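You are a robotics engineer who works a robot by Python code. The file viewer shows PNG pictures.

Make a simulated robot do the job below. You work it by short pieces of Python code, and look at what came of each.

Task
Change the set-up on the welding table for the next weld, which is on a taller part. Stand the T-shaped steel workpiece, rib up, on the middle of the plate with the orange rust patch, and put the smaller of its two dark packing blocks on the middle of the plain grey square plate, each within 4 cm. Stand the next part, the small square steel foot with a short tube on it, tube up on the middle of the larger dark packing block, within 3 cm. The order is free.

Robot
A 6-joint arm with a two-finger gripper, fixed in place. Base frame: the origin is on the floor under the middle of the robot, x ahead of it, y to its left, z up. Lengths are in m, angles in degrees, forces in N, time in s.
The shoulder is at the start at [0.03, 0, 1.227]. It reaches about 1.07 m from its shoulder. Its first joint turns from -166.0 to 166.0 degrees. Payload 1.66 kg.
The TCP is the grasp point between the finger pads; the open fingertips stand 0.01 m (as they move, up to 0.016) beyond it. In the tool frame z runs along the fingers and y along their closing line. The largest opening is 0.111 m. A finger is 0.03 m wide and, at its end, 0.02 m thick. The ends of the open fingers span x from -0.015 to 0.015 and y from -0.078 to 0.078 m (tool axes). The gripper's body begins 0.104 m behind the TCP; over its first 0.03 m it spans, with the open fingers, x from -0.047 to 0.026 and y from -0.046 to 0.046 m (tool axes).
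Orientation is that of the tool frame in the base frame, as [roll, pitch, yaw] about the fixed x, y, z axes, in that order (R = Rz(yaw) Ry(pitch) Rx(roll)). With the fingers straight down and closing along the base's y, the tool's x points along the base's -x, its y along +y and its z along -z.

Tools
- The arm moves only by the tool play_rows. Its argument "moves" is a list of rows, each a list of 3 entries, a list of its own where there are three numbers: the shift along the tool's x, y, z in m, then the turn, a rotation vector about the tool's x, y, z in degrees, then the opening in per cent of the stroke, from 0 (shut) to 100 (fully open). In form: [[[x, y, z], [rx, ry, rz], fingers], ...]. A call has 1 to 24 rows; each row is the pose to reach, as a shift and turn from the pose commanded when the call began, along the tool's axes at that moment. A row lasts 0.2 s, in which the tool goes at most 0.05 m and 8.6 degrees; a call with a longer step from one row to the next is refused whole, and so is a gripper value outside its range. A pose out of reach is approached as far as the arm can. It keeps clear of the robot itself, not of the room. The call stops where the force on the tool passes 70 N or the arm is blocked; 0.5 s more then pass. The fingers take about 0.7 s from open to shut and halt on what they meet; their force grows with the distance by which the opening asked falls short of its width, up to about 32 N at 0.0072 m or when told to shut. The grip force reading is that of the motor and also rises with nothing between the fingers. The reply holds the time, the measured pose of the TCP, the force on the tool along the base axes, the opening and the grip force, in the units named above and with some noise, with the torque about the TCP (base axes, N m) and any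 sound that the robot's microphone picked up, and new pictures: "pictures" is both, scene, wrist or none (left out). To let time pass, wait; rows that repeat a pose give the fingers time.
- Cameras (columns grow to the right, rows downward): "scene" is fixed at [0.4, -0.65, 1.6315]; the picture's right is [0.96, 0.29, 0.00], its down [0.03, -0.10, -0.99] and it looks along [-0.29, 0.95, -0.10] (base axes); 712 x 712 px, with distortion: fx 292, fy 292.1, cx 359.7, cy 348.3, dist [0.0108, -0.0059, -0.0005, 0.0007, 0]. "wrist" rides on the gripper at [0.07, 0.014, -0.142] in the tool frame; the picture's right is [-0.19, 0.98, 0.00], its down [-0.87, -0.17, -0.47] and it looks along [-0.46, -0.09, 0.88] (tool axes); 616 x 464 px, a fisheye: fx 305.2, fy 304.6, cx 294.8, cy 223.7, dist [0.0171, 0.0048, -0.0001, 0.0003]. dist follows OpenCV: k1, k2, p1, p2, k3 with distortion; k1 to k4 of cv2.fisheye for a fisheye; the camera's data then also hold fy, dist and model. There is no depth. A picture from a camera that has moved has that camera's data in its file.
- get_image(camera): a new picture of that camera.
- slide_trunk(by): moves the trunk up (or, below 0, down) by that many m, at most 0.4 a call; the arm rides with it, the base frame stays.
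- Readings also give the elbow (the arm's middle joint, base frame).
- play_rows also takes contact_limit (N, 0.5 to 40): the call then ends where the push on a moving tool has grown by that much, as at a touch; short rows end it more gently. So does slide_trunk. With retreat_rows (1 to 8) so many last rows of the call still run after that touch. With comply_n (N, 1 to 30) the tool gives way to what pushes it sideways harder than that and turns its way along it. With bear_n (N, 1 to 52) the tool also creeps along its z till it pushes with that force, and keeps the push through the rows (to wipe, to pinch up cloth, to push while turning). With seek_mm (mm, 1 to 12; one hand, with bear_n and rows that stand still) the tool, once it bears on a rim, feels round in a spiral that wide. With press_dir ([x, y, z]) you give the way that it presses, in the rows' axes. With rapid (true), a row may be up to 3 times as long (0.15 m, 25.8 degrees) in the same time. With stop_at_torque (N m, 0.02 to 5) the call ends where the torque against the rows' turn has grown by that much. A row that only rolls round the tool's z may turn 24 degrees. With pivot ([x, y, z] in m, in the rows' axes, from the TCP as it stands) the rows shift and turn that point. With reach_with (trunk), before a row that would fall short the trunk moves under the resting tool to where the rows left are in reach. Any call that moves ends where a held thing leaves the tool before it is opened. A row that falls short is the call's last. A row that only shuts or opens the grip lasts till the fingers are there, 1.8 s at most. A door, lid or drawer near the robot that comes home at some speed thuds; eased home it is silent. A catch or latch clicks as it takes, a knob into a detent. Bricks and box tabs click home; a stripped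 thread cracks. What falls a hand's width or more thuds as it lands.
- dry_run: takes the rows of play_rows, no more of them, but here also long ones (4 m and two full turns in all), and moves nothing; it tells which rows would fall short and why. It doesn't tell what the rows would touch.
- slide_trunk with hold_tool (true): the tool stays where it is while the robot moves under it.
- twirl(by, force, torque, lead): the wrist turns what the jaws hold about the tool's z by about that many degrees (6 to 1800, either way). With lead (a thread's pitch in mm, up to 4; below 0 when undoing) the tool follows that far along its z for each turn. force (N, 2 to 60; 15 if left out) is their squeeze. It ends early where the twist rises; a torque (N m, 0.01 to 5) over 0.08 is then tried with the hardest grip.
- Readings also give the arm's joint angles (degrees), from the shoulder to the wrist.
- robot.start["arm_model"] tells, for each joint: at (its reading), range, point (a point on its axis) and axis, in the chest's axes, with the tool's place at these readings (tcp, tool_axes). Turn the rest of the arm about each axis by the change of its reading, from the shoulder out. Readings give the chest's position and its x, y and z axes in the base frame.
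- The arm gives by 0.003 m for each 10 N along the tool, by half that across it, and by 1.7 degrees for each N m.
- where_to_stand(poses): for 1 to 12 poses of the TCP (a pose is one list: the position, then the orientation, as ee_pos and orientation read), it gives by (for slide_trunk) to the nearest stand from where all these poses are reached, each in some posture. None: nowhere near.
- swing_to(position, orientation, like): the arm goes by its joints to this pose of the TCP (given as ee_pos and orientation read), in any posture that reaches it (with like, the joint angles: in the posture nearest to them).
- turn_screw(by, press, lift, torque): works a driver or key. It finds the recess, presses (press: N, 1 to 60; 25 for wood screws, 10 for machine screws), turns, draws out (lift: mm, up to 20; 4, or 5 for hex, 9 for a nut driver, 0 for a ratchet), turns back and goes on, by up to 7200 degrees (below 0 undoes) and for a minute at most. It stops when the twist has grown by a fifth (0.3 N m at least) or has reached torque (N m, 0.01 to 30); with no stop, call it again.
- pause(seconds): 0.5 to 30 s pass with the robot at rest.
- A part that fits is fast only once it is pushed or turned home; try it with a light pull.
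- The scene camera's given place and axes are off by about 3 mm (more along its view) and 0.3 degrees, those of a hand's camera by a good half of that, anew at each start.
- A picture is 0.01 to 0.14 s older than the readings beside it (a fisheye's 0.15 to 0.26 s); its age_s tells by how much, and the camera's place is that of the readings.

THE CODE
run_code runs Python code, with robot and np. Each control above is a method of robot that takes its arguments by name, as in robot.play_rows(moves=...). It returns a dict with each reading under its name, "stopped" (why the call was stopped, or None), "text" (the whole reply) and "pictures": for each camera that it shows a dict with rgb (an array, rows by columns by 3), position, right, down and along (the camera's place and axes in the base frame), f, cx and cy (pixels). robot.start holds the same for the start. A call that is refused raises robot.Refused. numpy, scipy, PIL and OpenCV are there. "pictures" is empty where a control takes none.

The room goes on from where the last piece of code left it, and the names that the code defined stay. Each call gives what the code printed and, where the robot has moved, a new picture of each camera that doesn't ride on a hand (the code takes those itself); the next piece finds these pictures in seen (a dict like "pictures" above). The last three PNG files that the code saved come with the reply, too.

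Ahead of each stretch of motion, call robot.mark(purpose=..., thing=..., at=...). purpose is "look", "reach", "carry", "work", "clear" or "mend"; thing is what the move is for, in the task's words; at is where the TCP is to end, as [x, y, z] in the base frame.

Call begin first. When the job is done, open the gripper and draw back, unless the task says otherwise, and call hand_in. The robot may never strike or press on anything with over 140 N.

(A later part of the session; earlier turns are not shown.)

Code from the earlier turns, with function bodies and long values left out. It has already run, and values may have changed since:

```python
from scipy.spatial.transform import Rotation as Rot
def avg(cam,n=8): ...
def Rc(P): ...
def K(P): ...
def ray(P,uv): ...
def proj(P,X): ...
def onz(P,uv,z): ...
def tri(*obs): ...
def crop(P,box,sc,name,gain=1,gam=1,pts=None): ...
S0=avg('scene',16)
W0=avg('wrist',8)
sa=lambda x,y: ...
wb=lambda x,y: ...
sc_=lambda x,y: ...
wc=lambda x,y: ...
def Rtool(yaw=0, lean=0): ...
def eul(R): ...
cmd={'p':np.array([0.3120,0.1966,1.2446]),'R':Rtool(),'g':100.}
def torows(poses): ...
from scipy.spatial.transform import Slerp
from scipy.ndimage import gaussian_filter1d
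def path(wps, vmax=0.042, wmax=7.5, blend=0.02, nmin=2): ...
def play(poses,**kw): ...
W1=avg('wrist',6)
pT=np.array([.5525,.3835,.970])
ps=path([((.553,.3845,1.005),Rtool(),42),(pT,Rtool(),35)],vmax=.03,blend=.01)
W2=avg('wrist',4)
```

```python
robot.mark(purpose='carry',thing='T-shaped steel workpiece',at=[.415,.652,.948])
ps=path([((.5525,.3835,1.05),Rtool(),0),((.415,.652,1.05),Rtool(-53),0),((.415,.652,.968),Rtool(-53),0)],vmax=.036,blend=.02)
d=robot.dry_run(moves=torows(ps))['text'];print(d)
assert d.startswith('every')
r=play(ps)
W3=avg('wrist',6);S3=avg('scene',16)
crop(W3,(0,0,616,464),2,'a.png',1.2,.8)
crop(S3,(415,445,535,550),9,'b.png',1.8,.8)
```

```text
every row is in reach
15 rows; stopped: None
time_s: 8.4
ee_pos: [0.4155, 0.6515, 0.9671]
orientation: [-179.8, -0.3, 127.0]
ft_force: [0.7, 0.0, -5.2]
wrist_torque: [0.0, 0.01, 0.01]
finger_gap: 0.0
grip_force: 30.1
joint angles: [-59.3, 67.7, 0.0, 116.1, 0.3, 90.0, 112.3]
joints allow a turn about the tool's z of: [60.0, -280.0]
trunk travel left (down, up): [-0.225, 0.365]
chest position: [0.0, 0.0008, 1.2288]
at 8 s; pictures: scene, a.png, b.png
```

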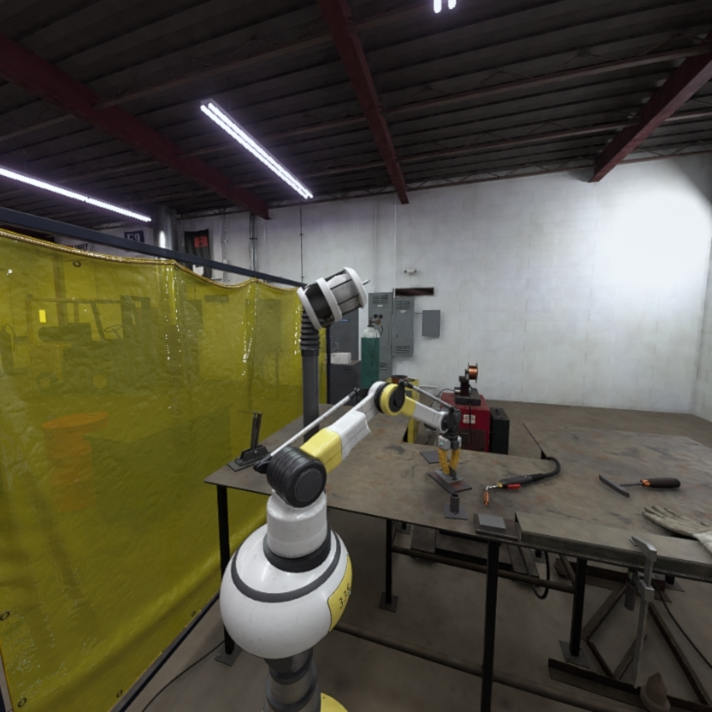

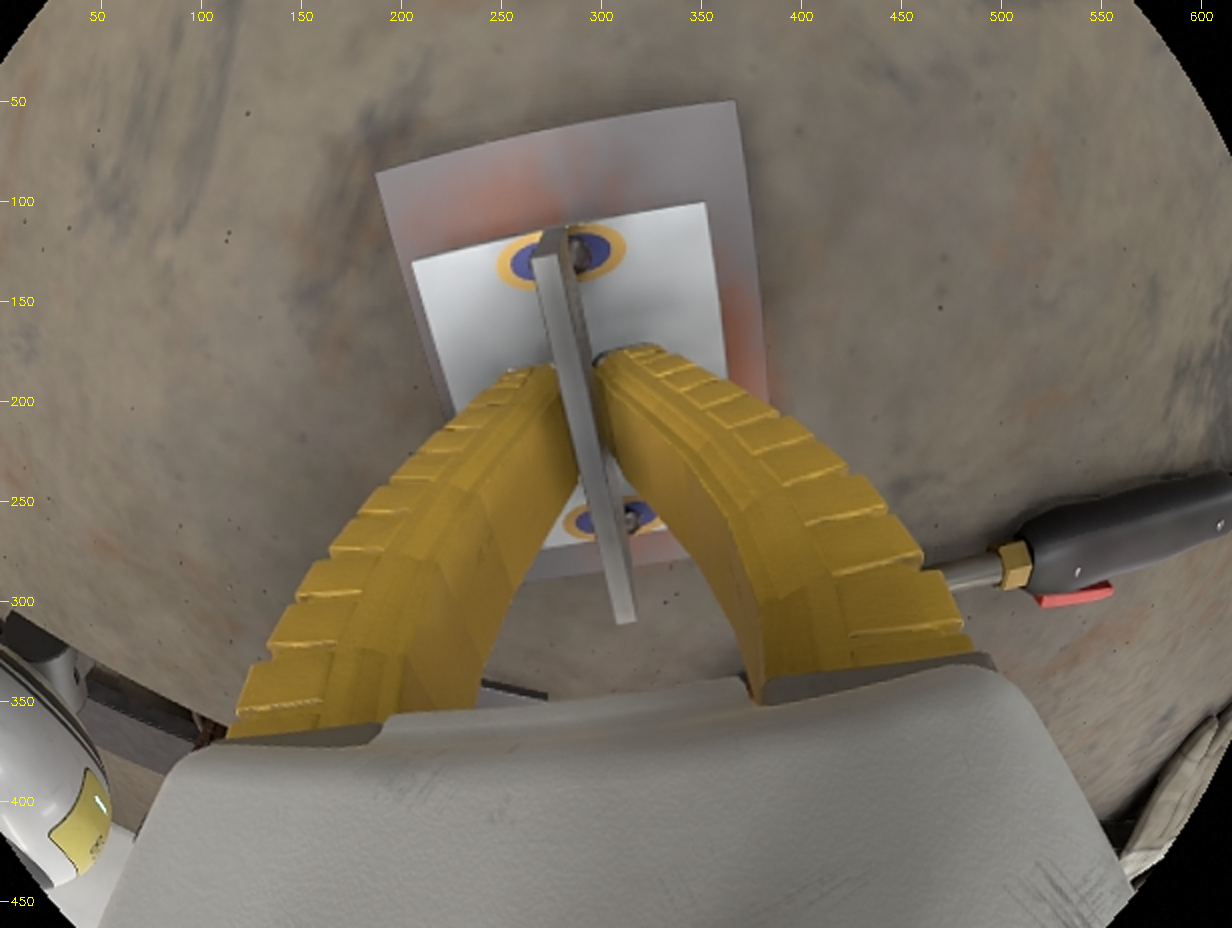

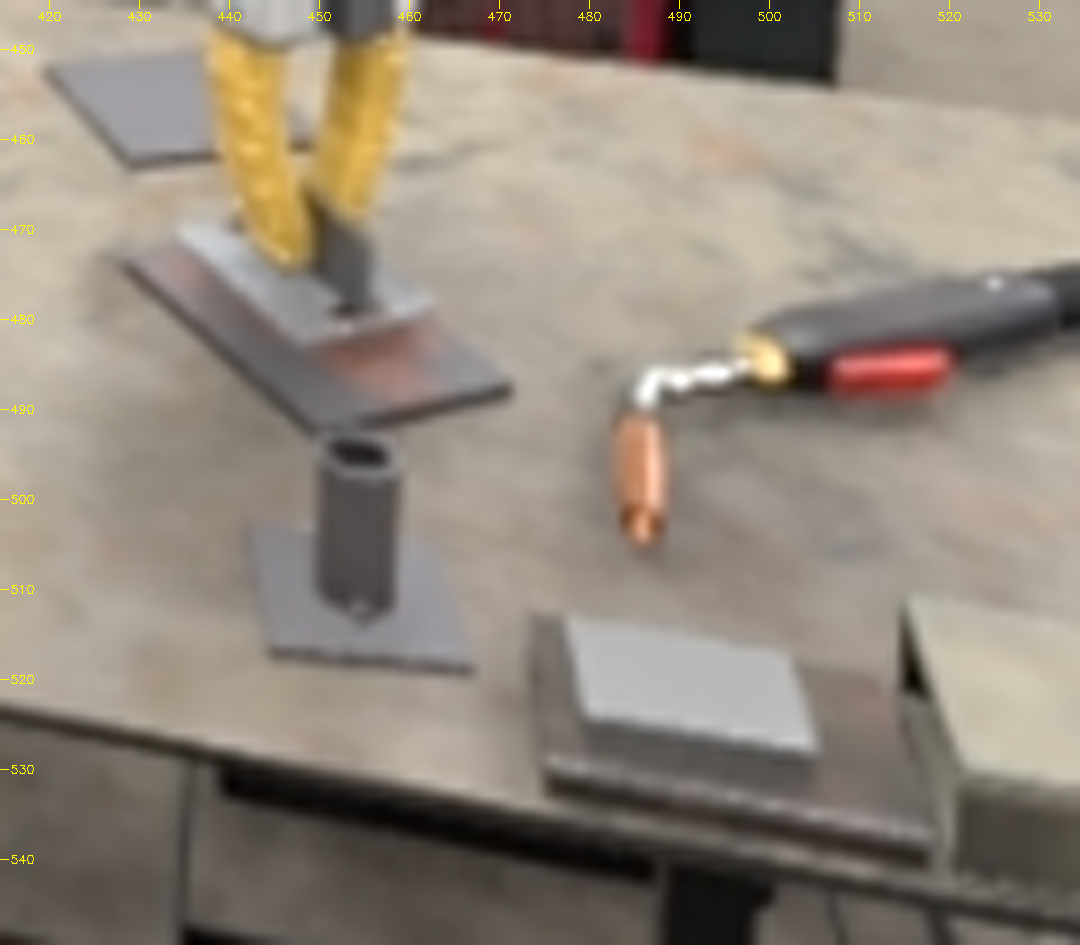

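```python
print(onz(W3,wb(376,174),.919),onz(W3,wb(735,100),.919))
r=play([((.415,.652,z),Rtool(-53),0) for z in (.958,.950,.945,.941,.938)],contact_limit=5)
sd=lambda x,y:(415+x/9-.5,445+y/9-.5)
for z in (.939,.942):
  print([onz(S3,sd(*p),z).round(4) for p in [(566,618),(587,717),(817,750),(786,652)]])
crop(S3,(465,500,530,550),16,'b.png',2,.9)
```

```text
[0.32530087 0.6826125  0.919     ] [0.41450925 0.75001281 0.919     ]
5 rows; stopped: stopped in row 4: the force on the tool changed by as much as was asked; the commanded pose now lies on the row's line, as far along as the tool got
time_s: 10.0
ee_pos: [0.4162, 0.653, 0.9484]
orientation: [-179.9, 0.0, 127.1]
ft_force: [0.0, 0.2, -2.6]
wrist_torque: [-0.08, -0.08, 0.01]
finger_gap: 0.0003
grip_force: 29.7
joint angles: [-59.4, 69.7, 0.0, 117.4, 0.1, 90.1, 112.4]
joints allow a turn about the tool's z of: [60.0, -280.0]
trunk travel left (down, up): [-0.225, 0.365]
chest position: [-0.0002, 0.0005, 1.2287]
stopped in row 4: the force on the tool changed by as much as was asked; the commanded pose now lies on the row's line, as far along as the tool got
[array([0.5136, 0.417 , 0.939 ]), array([0.5161, 0.3587, 0.939 ]), array([0.5956, 0.3651, 0.939 ]), array([0.5938, 0.4209, 0.939 ])]
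[array([0.5131, 0.4124, 0.942 ]), array([0.5156, 0.3543, 0.942 ]), array([0.5948, 0.3607, 0.942 ]), array([0.5929, 0.4163, 0.942 ])]
at 10 s; pictures: scene, b.png
```

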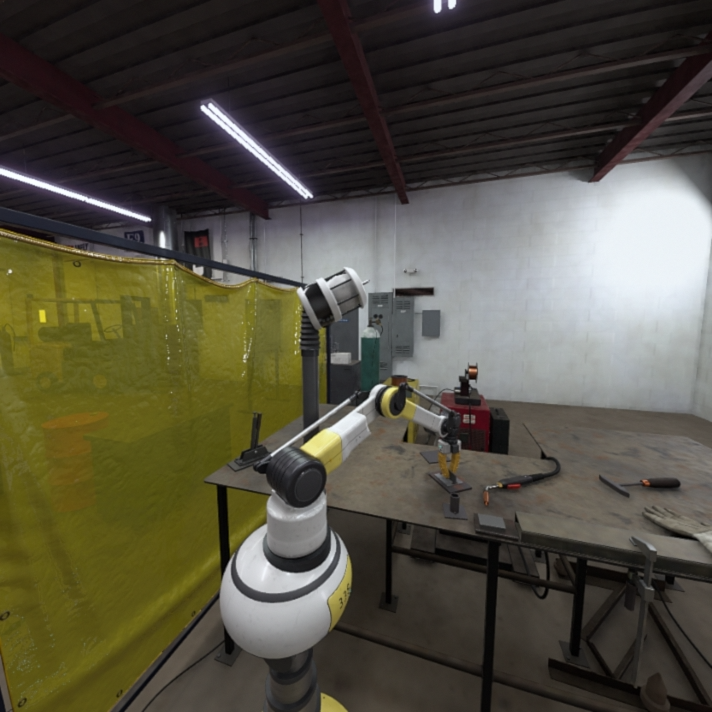

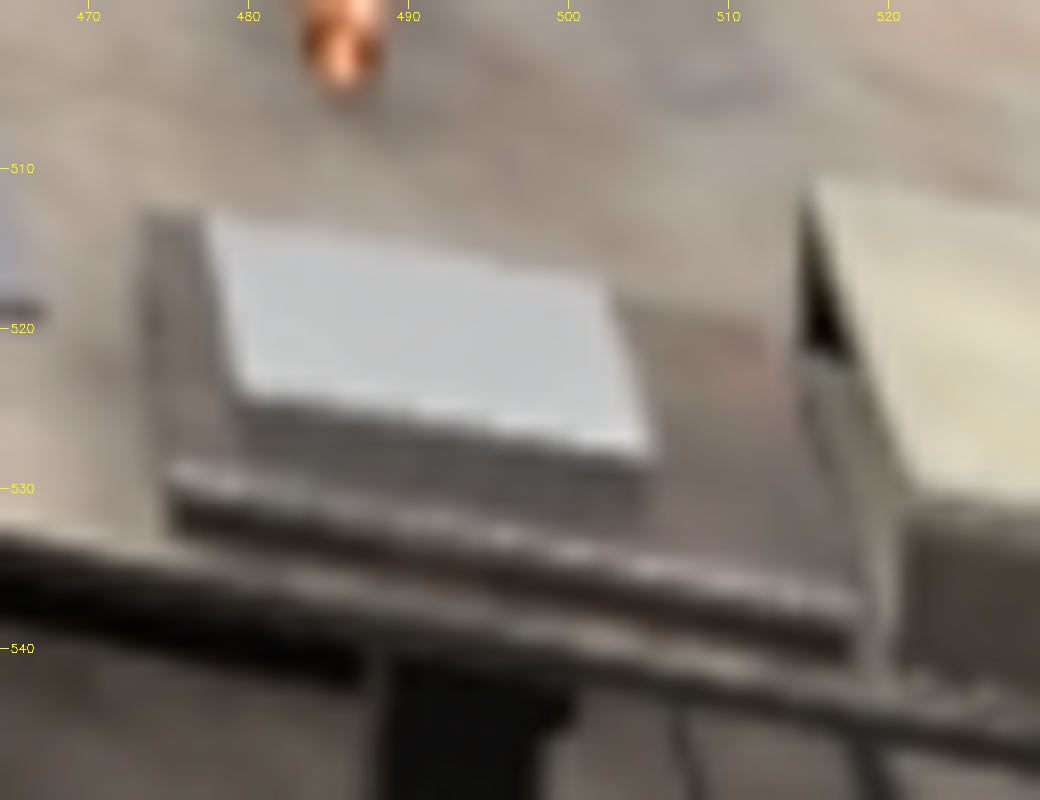

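```python
robot.mark(purpose='clear',thing='T-shaped steel workpiece',at=[.416,.653,1.02])
r=play([(cmd['p'],cmd['R'],35)])
robot.mark(purpose='reach',thing='smaller dark packing block',at=[.554,.386,.948])
ps=path([((.416,.653,1.04),Rtool(-53),50),((.535,.395,1.04),Rtool(2,32),80),((.548,.386,.995),Rtool(3,33),80)],blend=.018)
d=robot.dry_run(moves=torows(ps))['text'];print(d)
assert d.startswith('every')
r=play(ps)
W4=avg('wrist',8);S4=avg('scene',16)
crop(W4,(0,0,616,464),2,'a.png',1.3,.8)
crop(S4,(405,415,545,550),8,'b.png',1.6,.8)
```

```text
1 rows; stopped: None
time_s: 10.8
ee_pos: [0.4162, 0.653, 0.9484]
orientation: [-179.9, 0.0, 126.9]
ft_force: [0.2, 0.1, 0.1]
mean force: [0.34, -0.26, -0.87]
wrist_torque: [-0.01, 0.03, 0.0]
finger_gap: 0.0397
grip_force: 2.4
joint angles: [-59.4, 69.7, 0.0, 117.3, 0.1, 90.1, 112.4]
joints allow a turn about the tool's z of: [60.0, -280.0]
trunk travel left (down, up): [-0.225, 0.365]
chest position: [-0.0003, 0.0003, 1.2288]
every row is in reach
14 rows; stopped: None
time_s: 14.1
ee_pos: [0.5463, 0.3862, 0.9959]
orientation: [179.7, 33.1, -177.4]
ft_force: [-0.2, 1.4, -0.2]
wrist_torque: [-0.01, 0.02, -0.05]
finger_gap: 0.0887
grip_force: 0.6
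joint angles: [-44.8, 43.3, 0.0, 148.7, -23.6, 65.9, 47.3]
joints allow a turn about the tool's z of: [120.0, -220.0]
trunk travel left (down, up): [-0.225, 0.365]
chest position: [-0.0002, 0.0006, 1.2288]
at 14 s; pictures: scene, a.png, b.png
```

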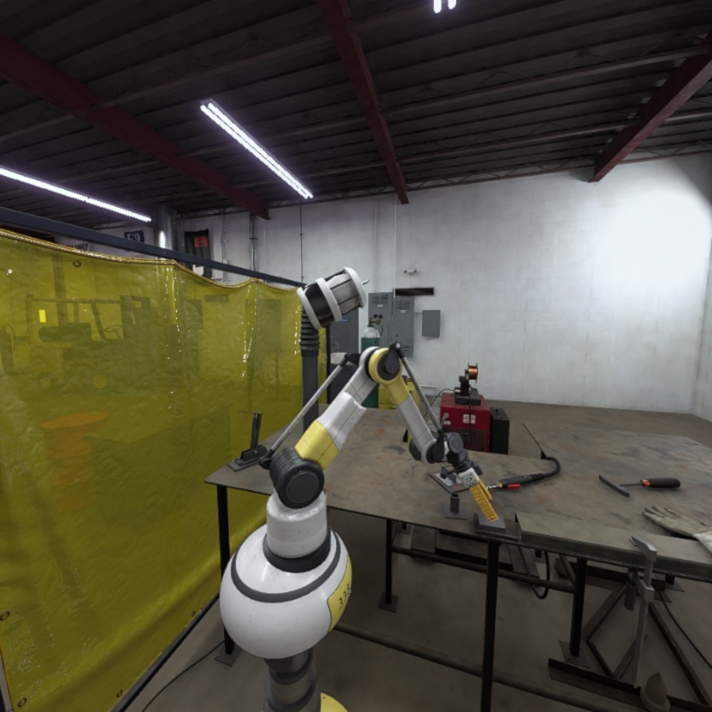

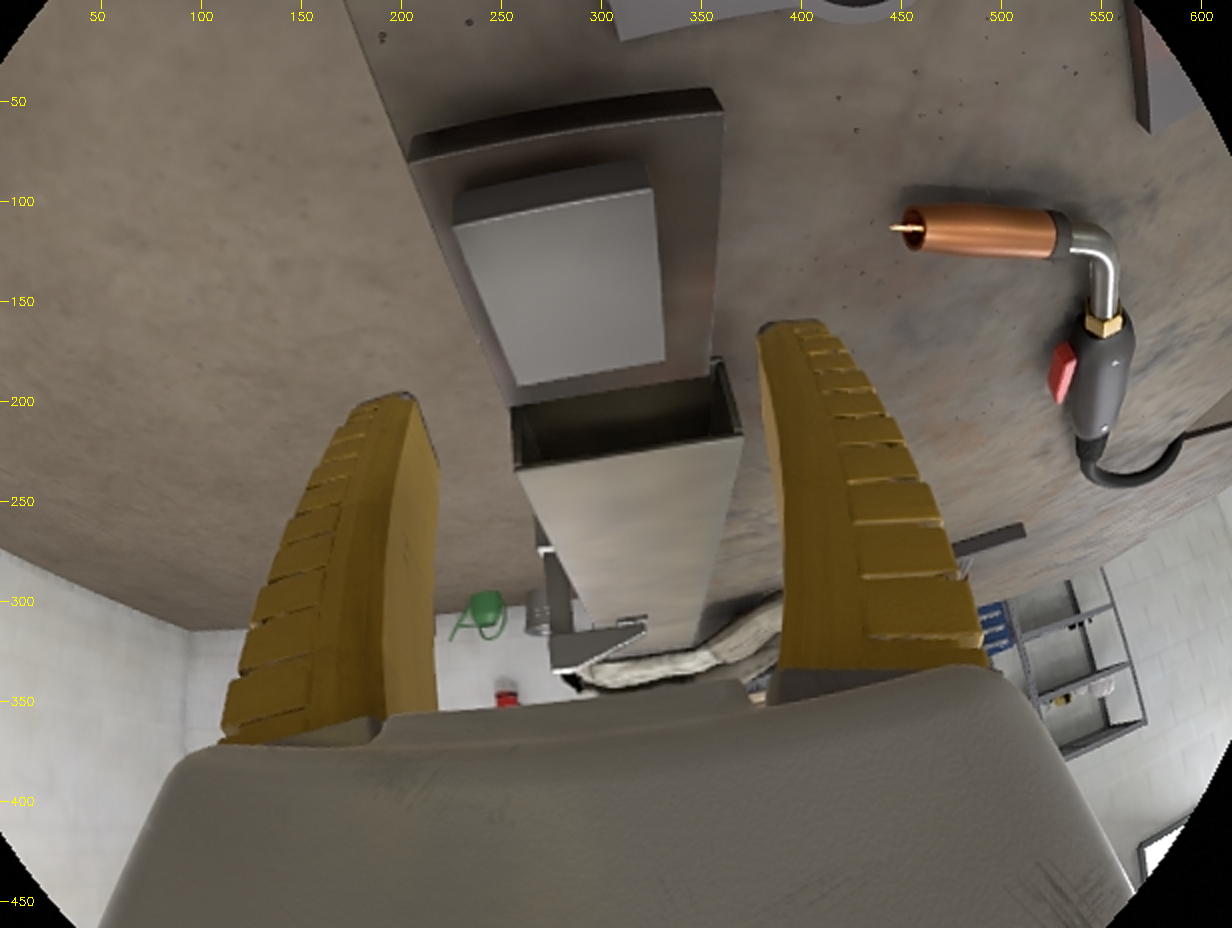

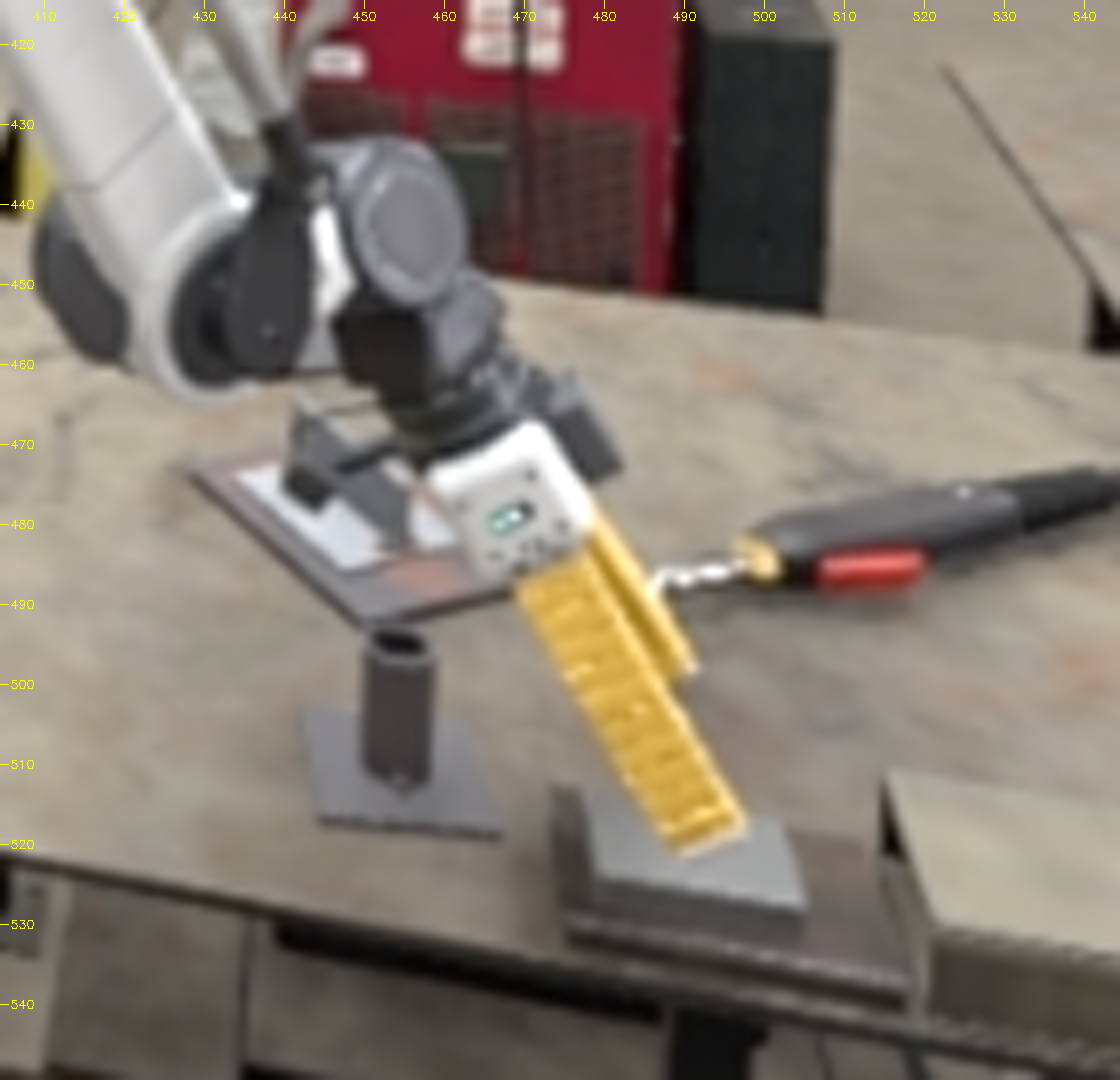

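```python
crop(W4,(170,30,420,230),5,'a.png',1.5,.8)
se=lambda x,y:(465+x/16-.5,500+y/16-.5)
for n,a,b in [('BL',(207,212),(652,188)),('FL',(243,398),(453,226)),('FR',(658,455),(518,386)),('BR',(604,278),(665,360)),('bigFL',(170,470),(409,162)),('bigBL',(142,212),(722,112))]:
    print(n,tri((S3,se(*a)),(W4,wb(*b))),onz(W4,wb(*b),.941).round(4))
for z in (.922,.924,.926,.928):
    print(z,'small bottom',onz(W4,wb(641,159),z).round(4),onz(W4,wb(457,194),z).round(4),'big top',onz(W4,wb(722,112),z).round(4),onz(W4,wb(409,162),z).round(4),onz(W4,wb(710,376),z).round(4),onz(W4,wb(510,406),z).round(4))
print('big bottom',onz(W4,wb(712,88),.912),onz(W4,wb(414,137),.912))
for l in (31,33,35):
  for z in (.94,1.0,1.04): print(l,z,robot.dry_run(moves=torows([((.344,.872,z),Rtool(70,l),50)]))['text'])
print(robot.dry_run(moves=torows([((.554,.386,.944),Rtool(3,33),50)]))['text'])
```

```text
BL (array([0.5129, 0.412 , 0.9434]), [array([-0.1,  0.1]), array([0.4, 0.8])]) [0.5142 0.4122 0.941 ]
FL (array([0.5159, 0.356 , 0.9403]), [array([ 0.1, -0.1]), array([-0.2, -0.4])]) [0.5157 0.3562 0.941 ]
FR (array([0.5951, 0.3583, 0.943 ]), [array([-0.1,  0.1]), array([0.3, 0.5])]) [0.5972 0.3577 0.941 ]
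BR (array([0.5936, 0.4144, 0.943 ]), [array([-0.1,  0.2]), array([0.5, 0.9])]) [0.5951 0.4143 0.941 ]
bigFL (array([0.5007, 0.347 , 0.9268]), [array([-0.1,  0. ]), array([0.3, 0.7])]) [0.4916 0.3512 0.941 ]
bigBL (array([0.5018, 0.4358, 0.9254]), [array([-0.1,  0. ]), array([0.2, 0.5])]) [0.4919 0.4312 0.941 ]
0.922 small bottom [0.5172 0.4121 0.922 ] [0.5185 0.3558 0.922 ] big top [0.5035 0.4366 0.922 ] [0.5032 0.3454 0.922 ] [0.6383 0.438  0.922 ] [0.6379 0.3459 0.922 ]
0.924 small bottom [0.5158 0.4119 0.924 ] [0.5171 0.3563 0.924 ] big top [0.5023 0.436  0.924 ] [0.502  0.3461 0.924 ] [0.6353 0.4375 0.924 ] [0.635  0.3465 0.924 ]
0.926 small bottom [0.5144 0.4116 0.926 ] [0.5157 0.3568 0.926 ] big top [0.501  0.4354 0.926 ] [0.5008 0.3467 0.926 ] [0.6324 0.4369 0.926 ] [0.632  0.3471 0.926 ]
0.928 small bottom [0.5131 0.4114 0.928 ] [0.5143 0.3573 0.928 ] big top [0.4998 0.4349 0.928 ] [0.4995 0.3473 0.928 ] [0.6294 0.4363 0.928 ] [0.629  0.3477 0.928 ]
big bottom [0.50065709 0.43615582 0.912     ] [0.50085832 0.34670361 0.912     ]
31 0.94 every row is in reach
31 1.0 every row is in reach
31 1.04 every row is in reach
33 0.94 every row is in reach
33 1.0 every row is in reach
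33 1.04 every row is in reach
35 0.94 every row is in reach
35 1.0 every row is in reach
35 1.04 every row is in reach
every row is in reach
at 14 s; pictures: scene, a.png
```

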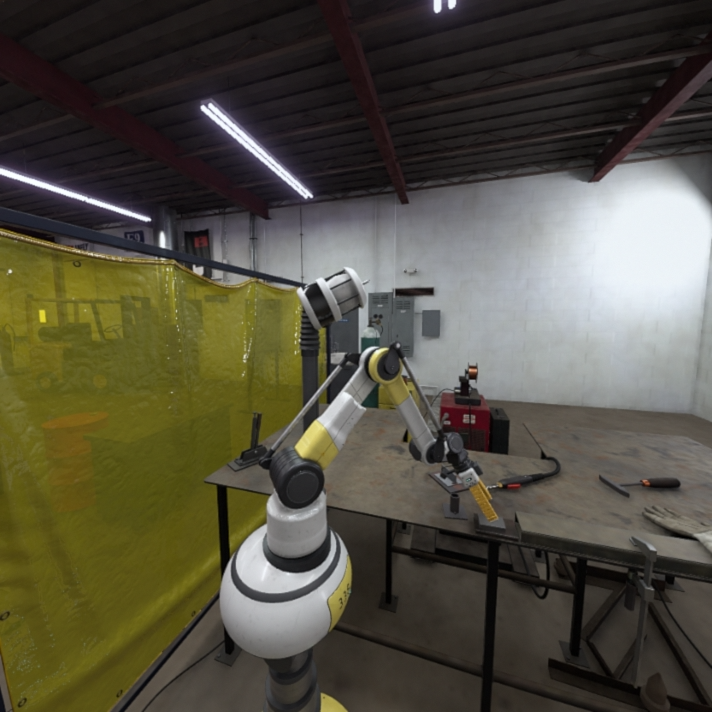

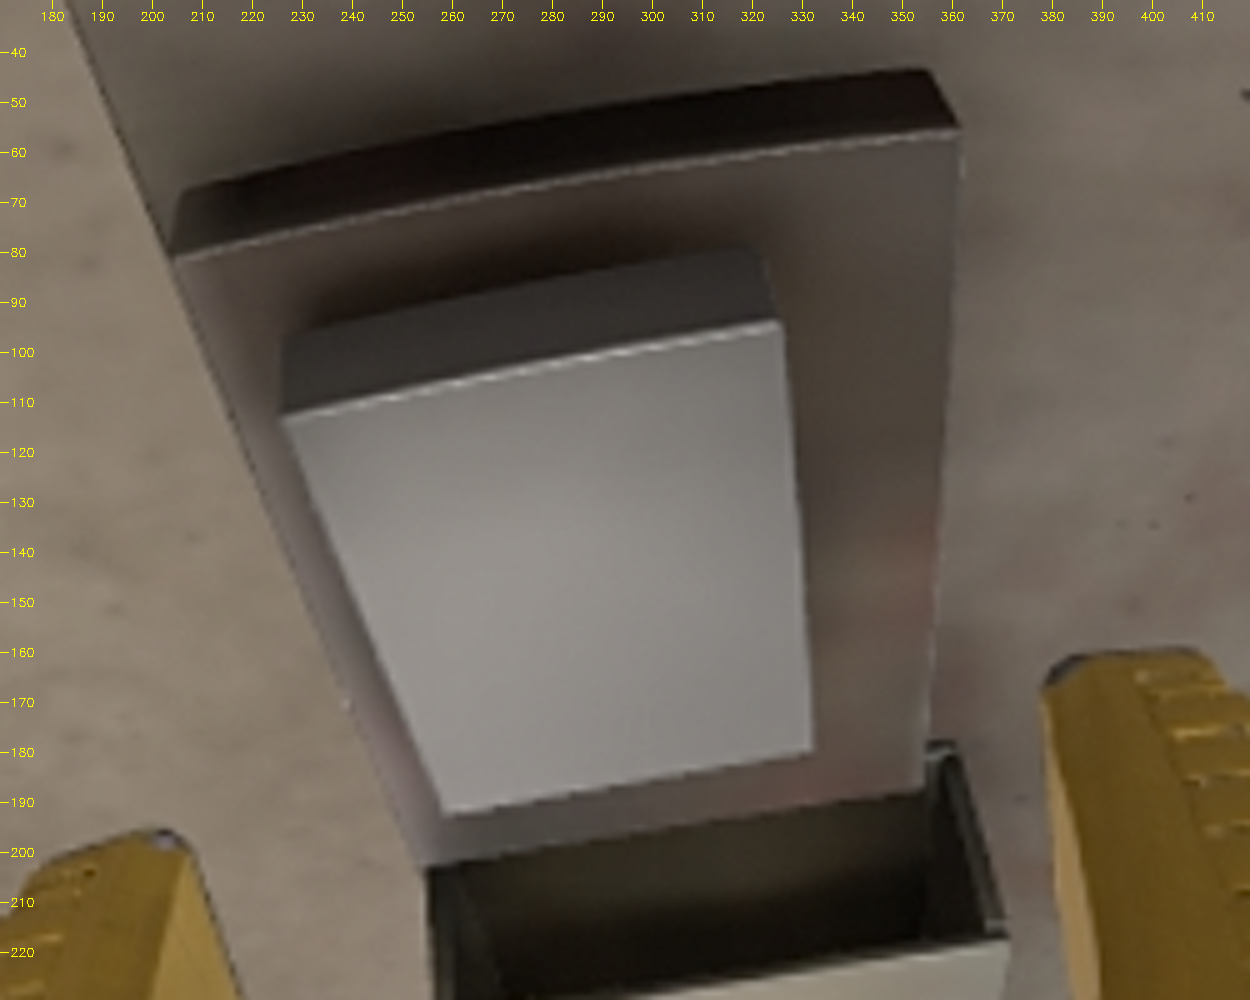

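```python
def intool(P,uv,y,p,R):
    o=R.inv().apply(P['position']-p);d=R.inv().apply(ray(P,uv));return (o+d*(y-o[1])/d[1]).round(4)
pm=np.array(r['ee_pos']);Rm=Rot.from_euler('xyz',r['orientation'],degrees=True)
for uv,y in [((207,199),-.0443),((378,167),.0443),((219,231),-.0443),((381,201),.0443)]: print(intool(W4,uv,y,pm,Rm))
p1=np.array([0.5549, 0.3957, 1.0443])
for uv,y in [((240,192),-.0276),((343,173),.0276),((250,227),-.0276),((348,208),.0276)]: print('55mm',intool(W1,uv,y,p1,Rtool()))
pts=[pm+Rm.apply([x,y,z]) for x in(-.015,.015) for y in(-.0443,.0443) for z in (.013,)]
crop(W4,(160,140,440,280),4,'a.png',1.5,.8,pts)
crop(S4,(460,480,520,540),14,'b.png',1.5,.8,pts)
```

```text
[ 0.0177 -0.0443  0.0015]
[ 0.0199  0.0443 -0.0033]
[-0.0029 -0.0443  0.0029]
[ 0.0017  0.0443 -0.0038]
55mm [ 0.0132 -0.0276  0.0167]
55mm [ 0.0248  0.0276 -0.0146]
55mm [-0.0095 -0.0276  0.0163]
55mm [ 0.0083  0.0276 -0.0163]
at 14 s; pictures: a.png, b.png
```

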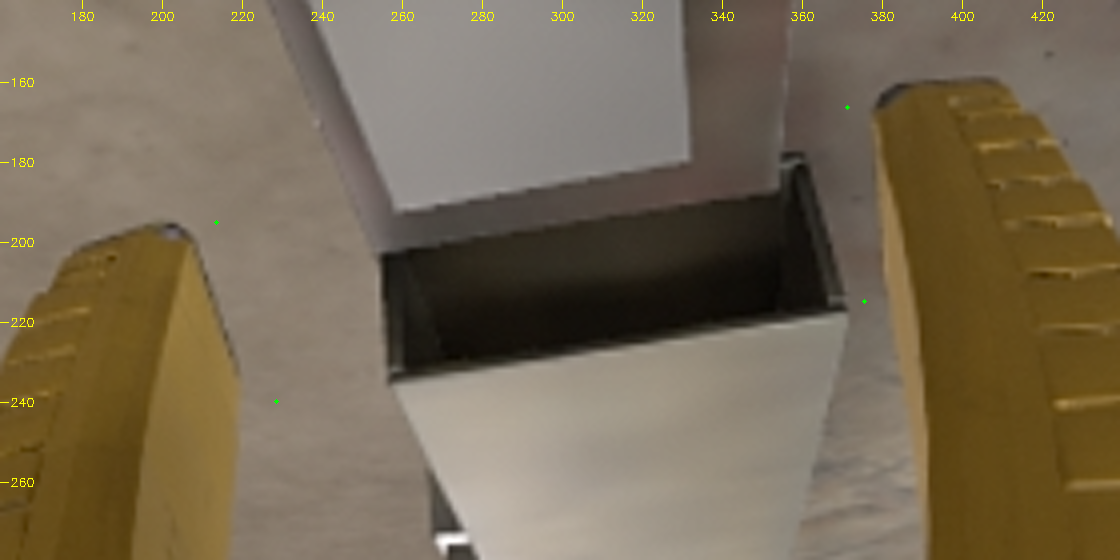

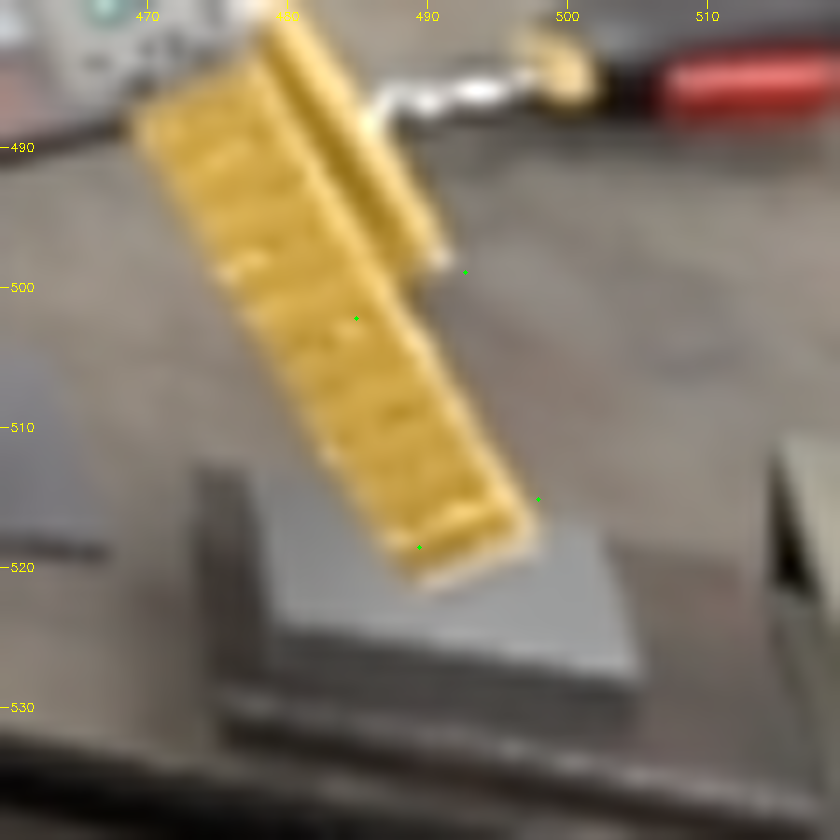

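```python
RB=Rtool(1.6,32)
robot.mark(purpose='reach',thing='smaller dark packing block',at=[.5545,.385,.946])
r=play([((.552,.3855,.983),Rtool(2.3,32.5),74),((.5545,.385,.968),RB,70),((.5545,.385,.956),RB,70),((.5545,.385,.950),RB,70),((.5545,.385,.946),RB,70)],contact_limit=4)
W5=avg('wrist',6)
crop(W5,(0,0,616,464),2,'a.png',1.3,.8)
```

```text
5 rows; stopped: stopped in row 5: the force on the tool changed by as much as was asked; the commanded pose now lies on the row's line, as far along as the tool got
time_s: 16.9
ee_pos: [0.5519, 0.3849, 0.9485]
orientation: [-180.0, 32.2, -178.3]
ft_force: [0.0, 0.2, 1.1]
wrist_torque: [0.02, 0.01, -0.05]
finger_gap: 0.0777
grip_force: 1.2
joint angles: [-44.3, 50.0, 0.0, 152.8, -23.0, 67.0, 47.4]
joints allow a turn about the tool's z of: [120.0, -220.0]
trunk travel left (down, up): [-0.225, 0.365]
chest position: [-0.0003, 0.0003, 1.2288]
stopped in row 5: the force on the tool changed by as much as was asked; the commanded pose now lies on the row's line, as far along as the tool got
at 17 s; pictures: scene, a.png
```

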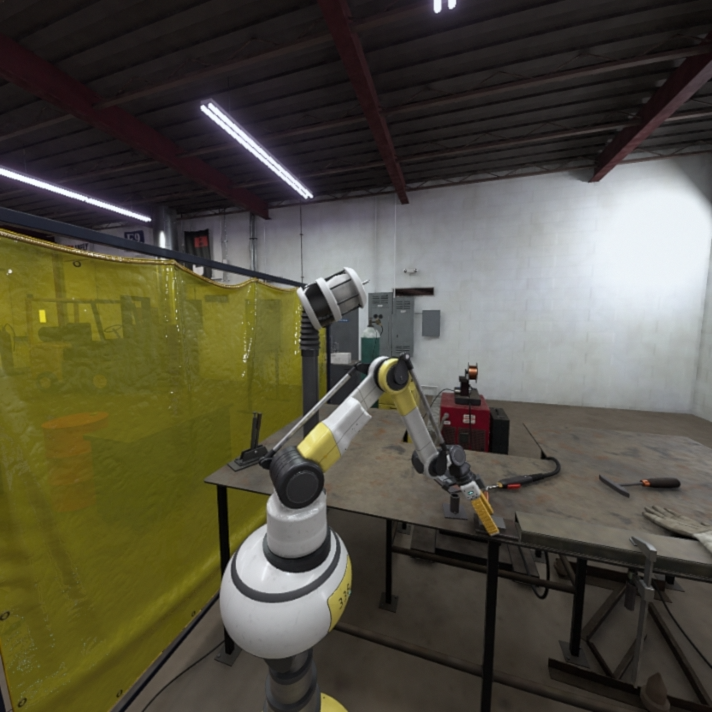

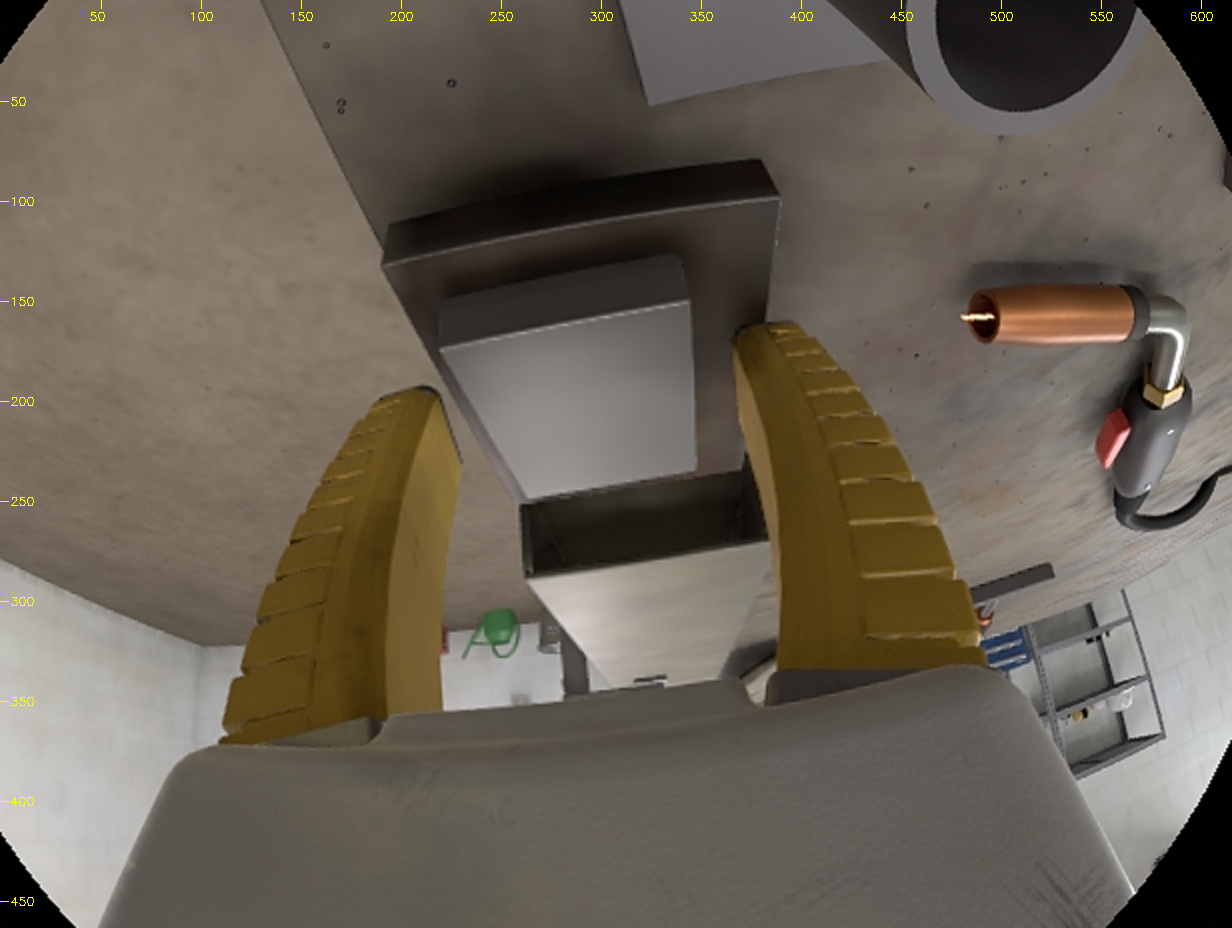

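```python
pB=cmd['p']+[.001,0,.002]
r=play([(pB,cmd['R'],70),(pB,cmd['R'],0)])
W6=avg('wrist',6)
crop(W6,(0,0,616,464),2,'a.png',1.3,.8)
S6=avg('scene',12);crop(S6,(460,490,530,550),14,'b.png',1.5,.8,[[.5545,.357,.934]])
```

```text
2 rows; stopped: None
time_s: 18.2
ee_pos: [0.5541, 0.3841, 0.9507]
orientation: [-179.9, 32.1, -178.3]
ft_force: [0.3, 0.4, 0.8]
wrist_torque: [-0.04, 0.2, -0.02]
finger_gap: 0.0532
grip_force: 32.7
joint angles: [-44.2, 49.7, 0.0, 152.5, -23.1, 67.1, 47.3]
joints allow a turn about the tool's z of: [120.0, -220.0]
trunk travel left (down, up): [-0.225, 0.365]
chest position: [-0.0003, 0.0003, 1.2288]
at 18 s; pictures: scene, a.png, b.png
```

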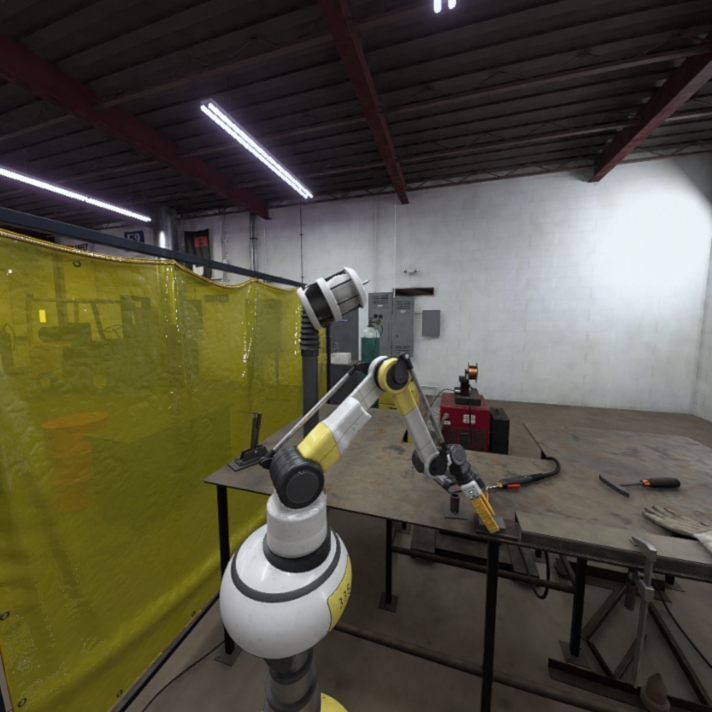

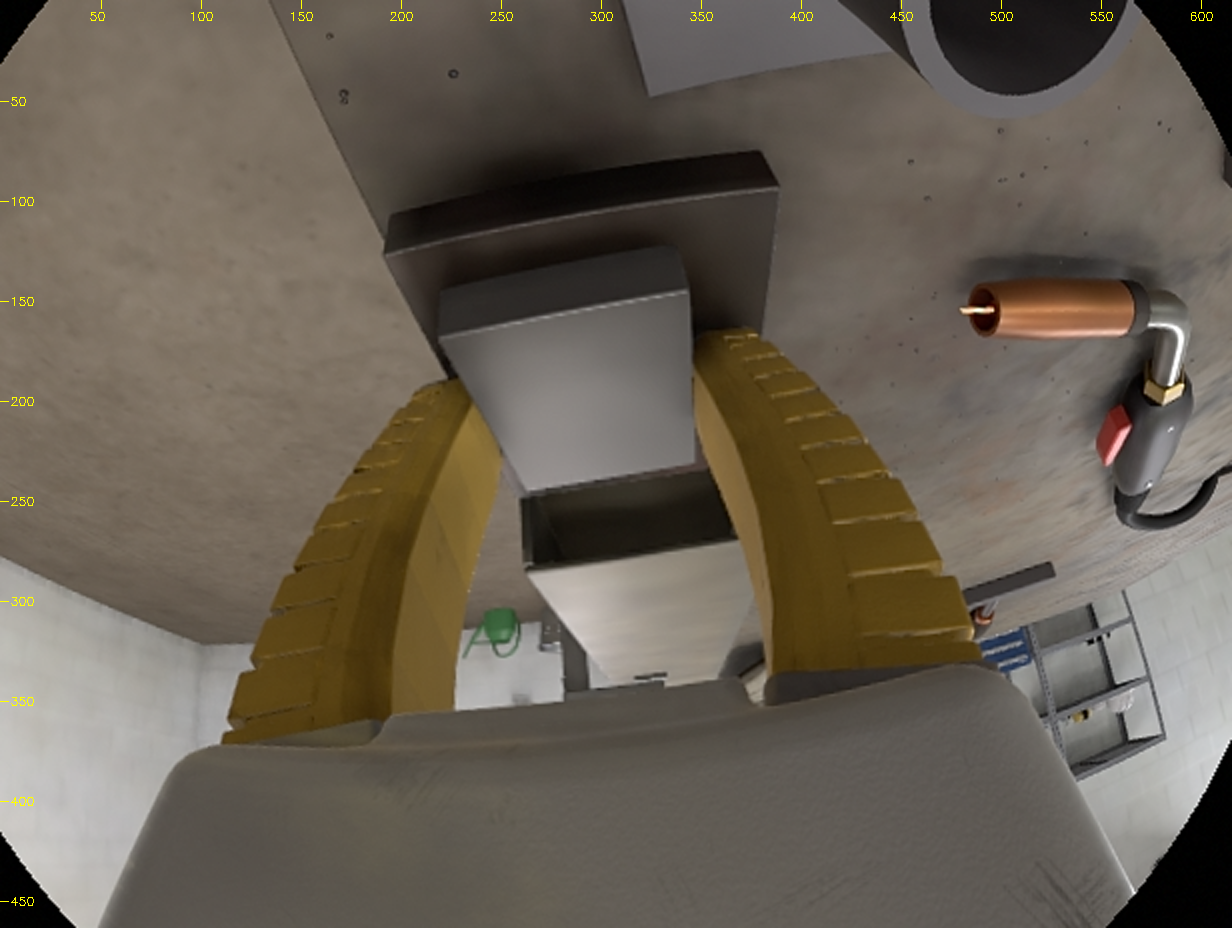

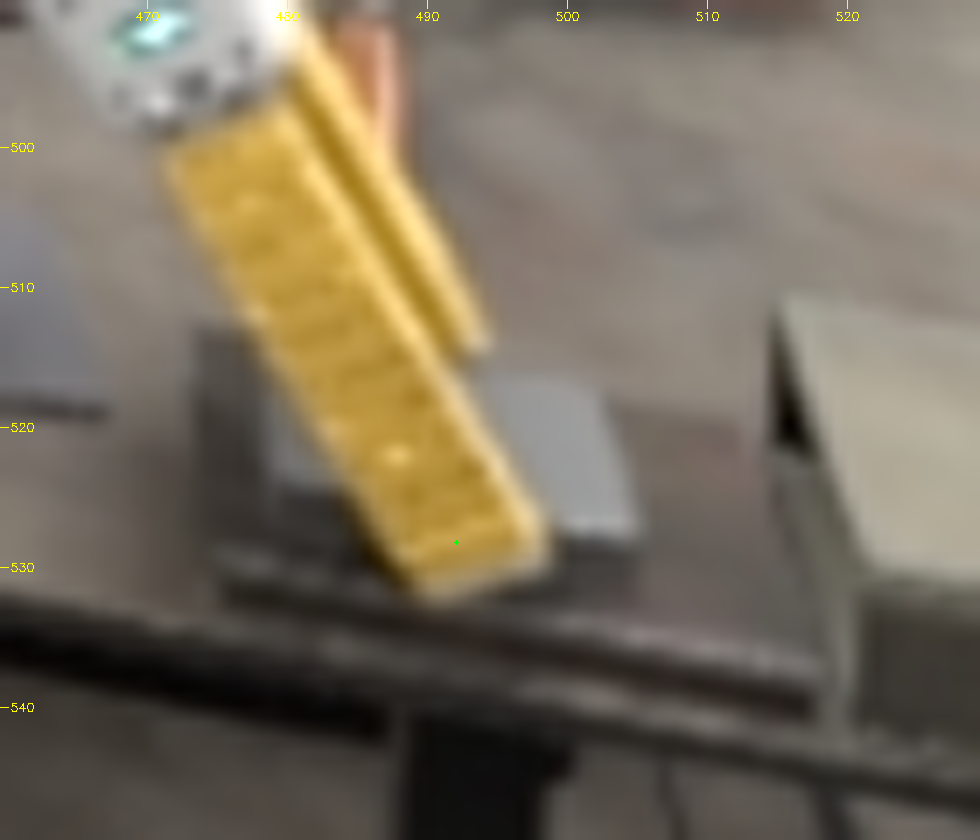

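```python
robot.mark(purpose='carry',thing='smaller dark packing block',at=[.344,.872,.942])
RB=cmd['R']
r=play(path([(cmd['p']+[0,0,.03],RB,0)],vmax=.02))
W7=avg('wrist',4)
crop(W7,(0,0,616,464),2,'a.png',1.3,.8)
```

```text
4 rows; stopped: None
time_s: 19.4
ee_pos: [0.5546, 0.3841, 0.9802]
orientation: [-179.8, 32.0, -178.3]
ft_force: [0.4, -0.3, -5.9]
wrist_torque: [-0.02, 0.07, -0.02]
finger_gap: 0.0532
grip_force: 32.1
joint angles: [-44.2, 45.6, 0.0, 148.9, -23.0, 67.1, 47.3]
joints allow a turn about the tool's z of: [120.0, -220.0]
trunk travel left (down, up): [-0.225, 0.365]
chest position: [0.0001, 0.0006, 1.2287]
at 19 s; pictures: scene, a.png
```

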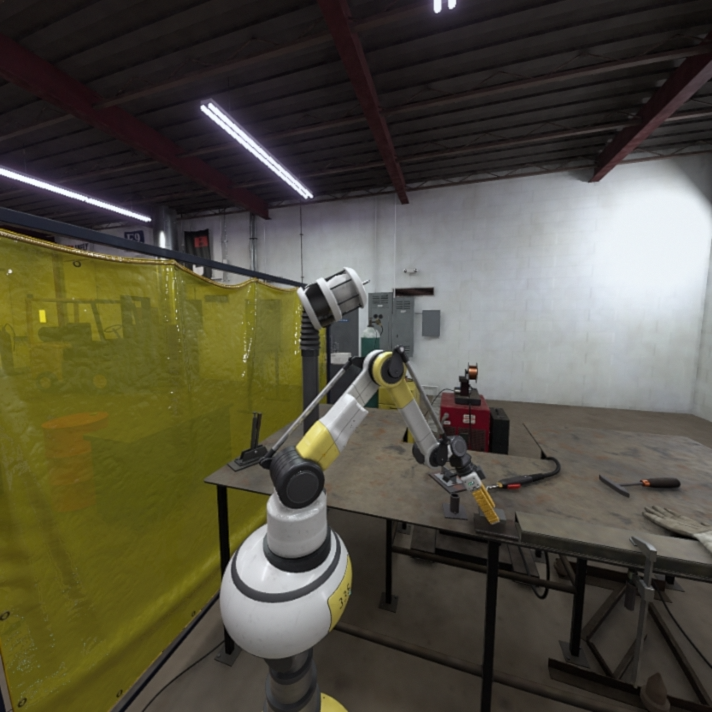

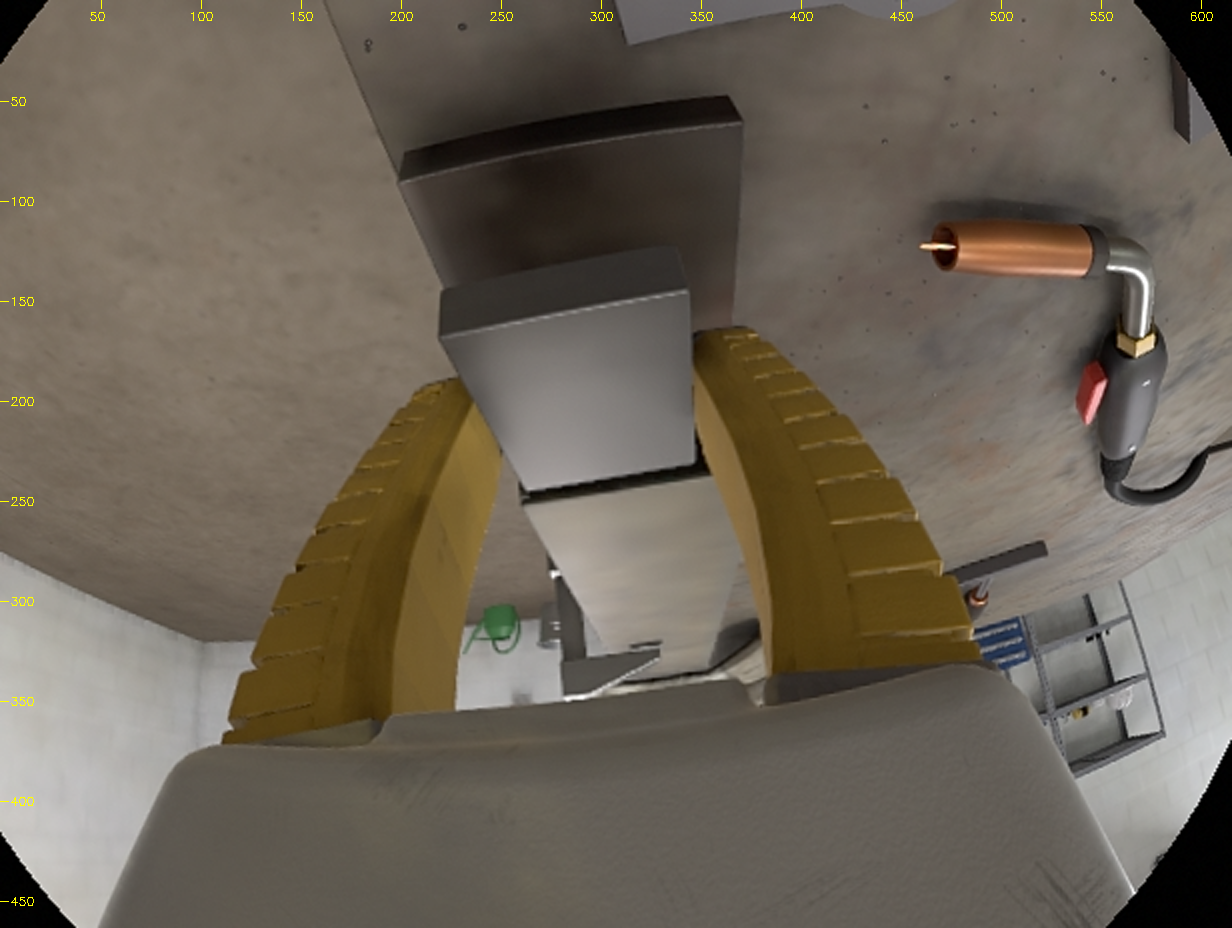

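```python
RG=Rot.from_euler('z',68.3,degrees=True)*RB
ps=path([((.55,.39,1.04),RB,0),((.348,.862,1.035),RG,0),((.344,.872,.966),RG,0)],vmax=.036,blend=.02)
d=robot.dry_run(moves=torows(ps+[((.344,.872,.936),RG,0)]))['text'];print(d)
assert d.startswith('every')
r=play(ps)
W8=avg('wrist',6)
crop(W8,(0,0,616,464),2,'a.png',1.3,.8)
```

```text
every row is in reach
20 rows; stopped: None
time_s: 24.0
ee_pos: [0.3453, 0.8716, 0.9655]
orientation: [179.7, 32.0, -110.5]
ft_force: [0.5, 0.1, -5.5]
wrist_torque: [0.01, -0.01, 0.01]
finger_gap: 0.0532
grip_force: 32.5
joint angles: [-70.1, 79.9, 0.0, 109.3, -0.1, 58.0, 0.6]
joints allow a turn about the tool's z of: [170.0, -170.0]
trunk travel left (down, up): [-0.225, 0.365]
chest position: [-0.0001, 0.0007, 1.2288]
at 24 s; pictures: scene, a.png
```

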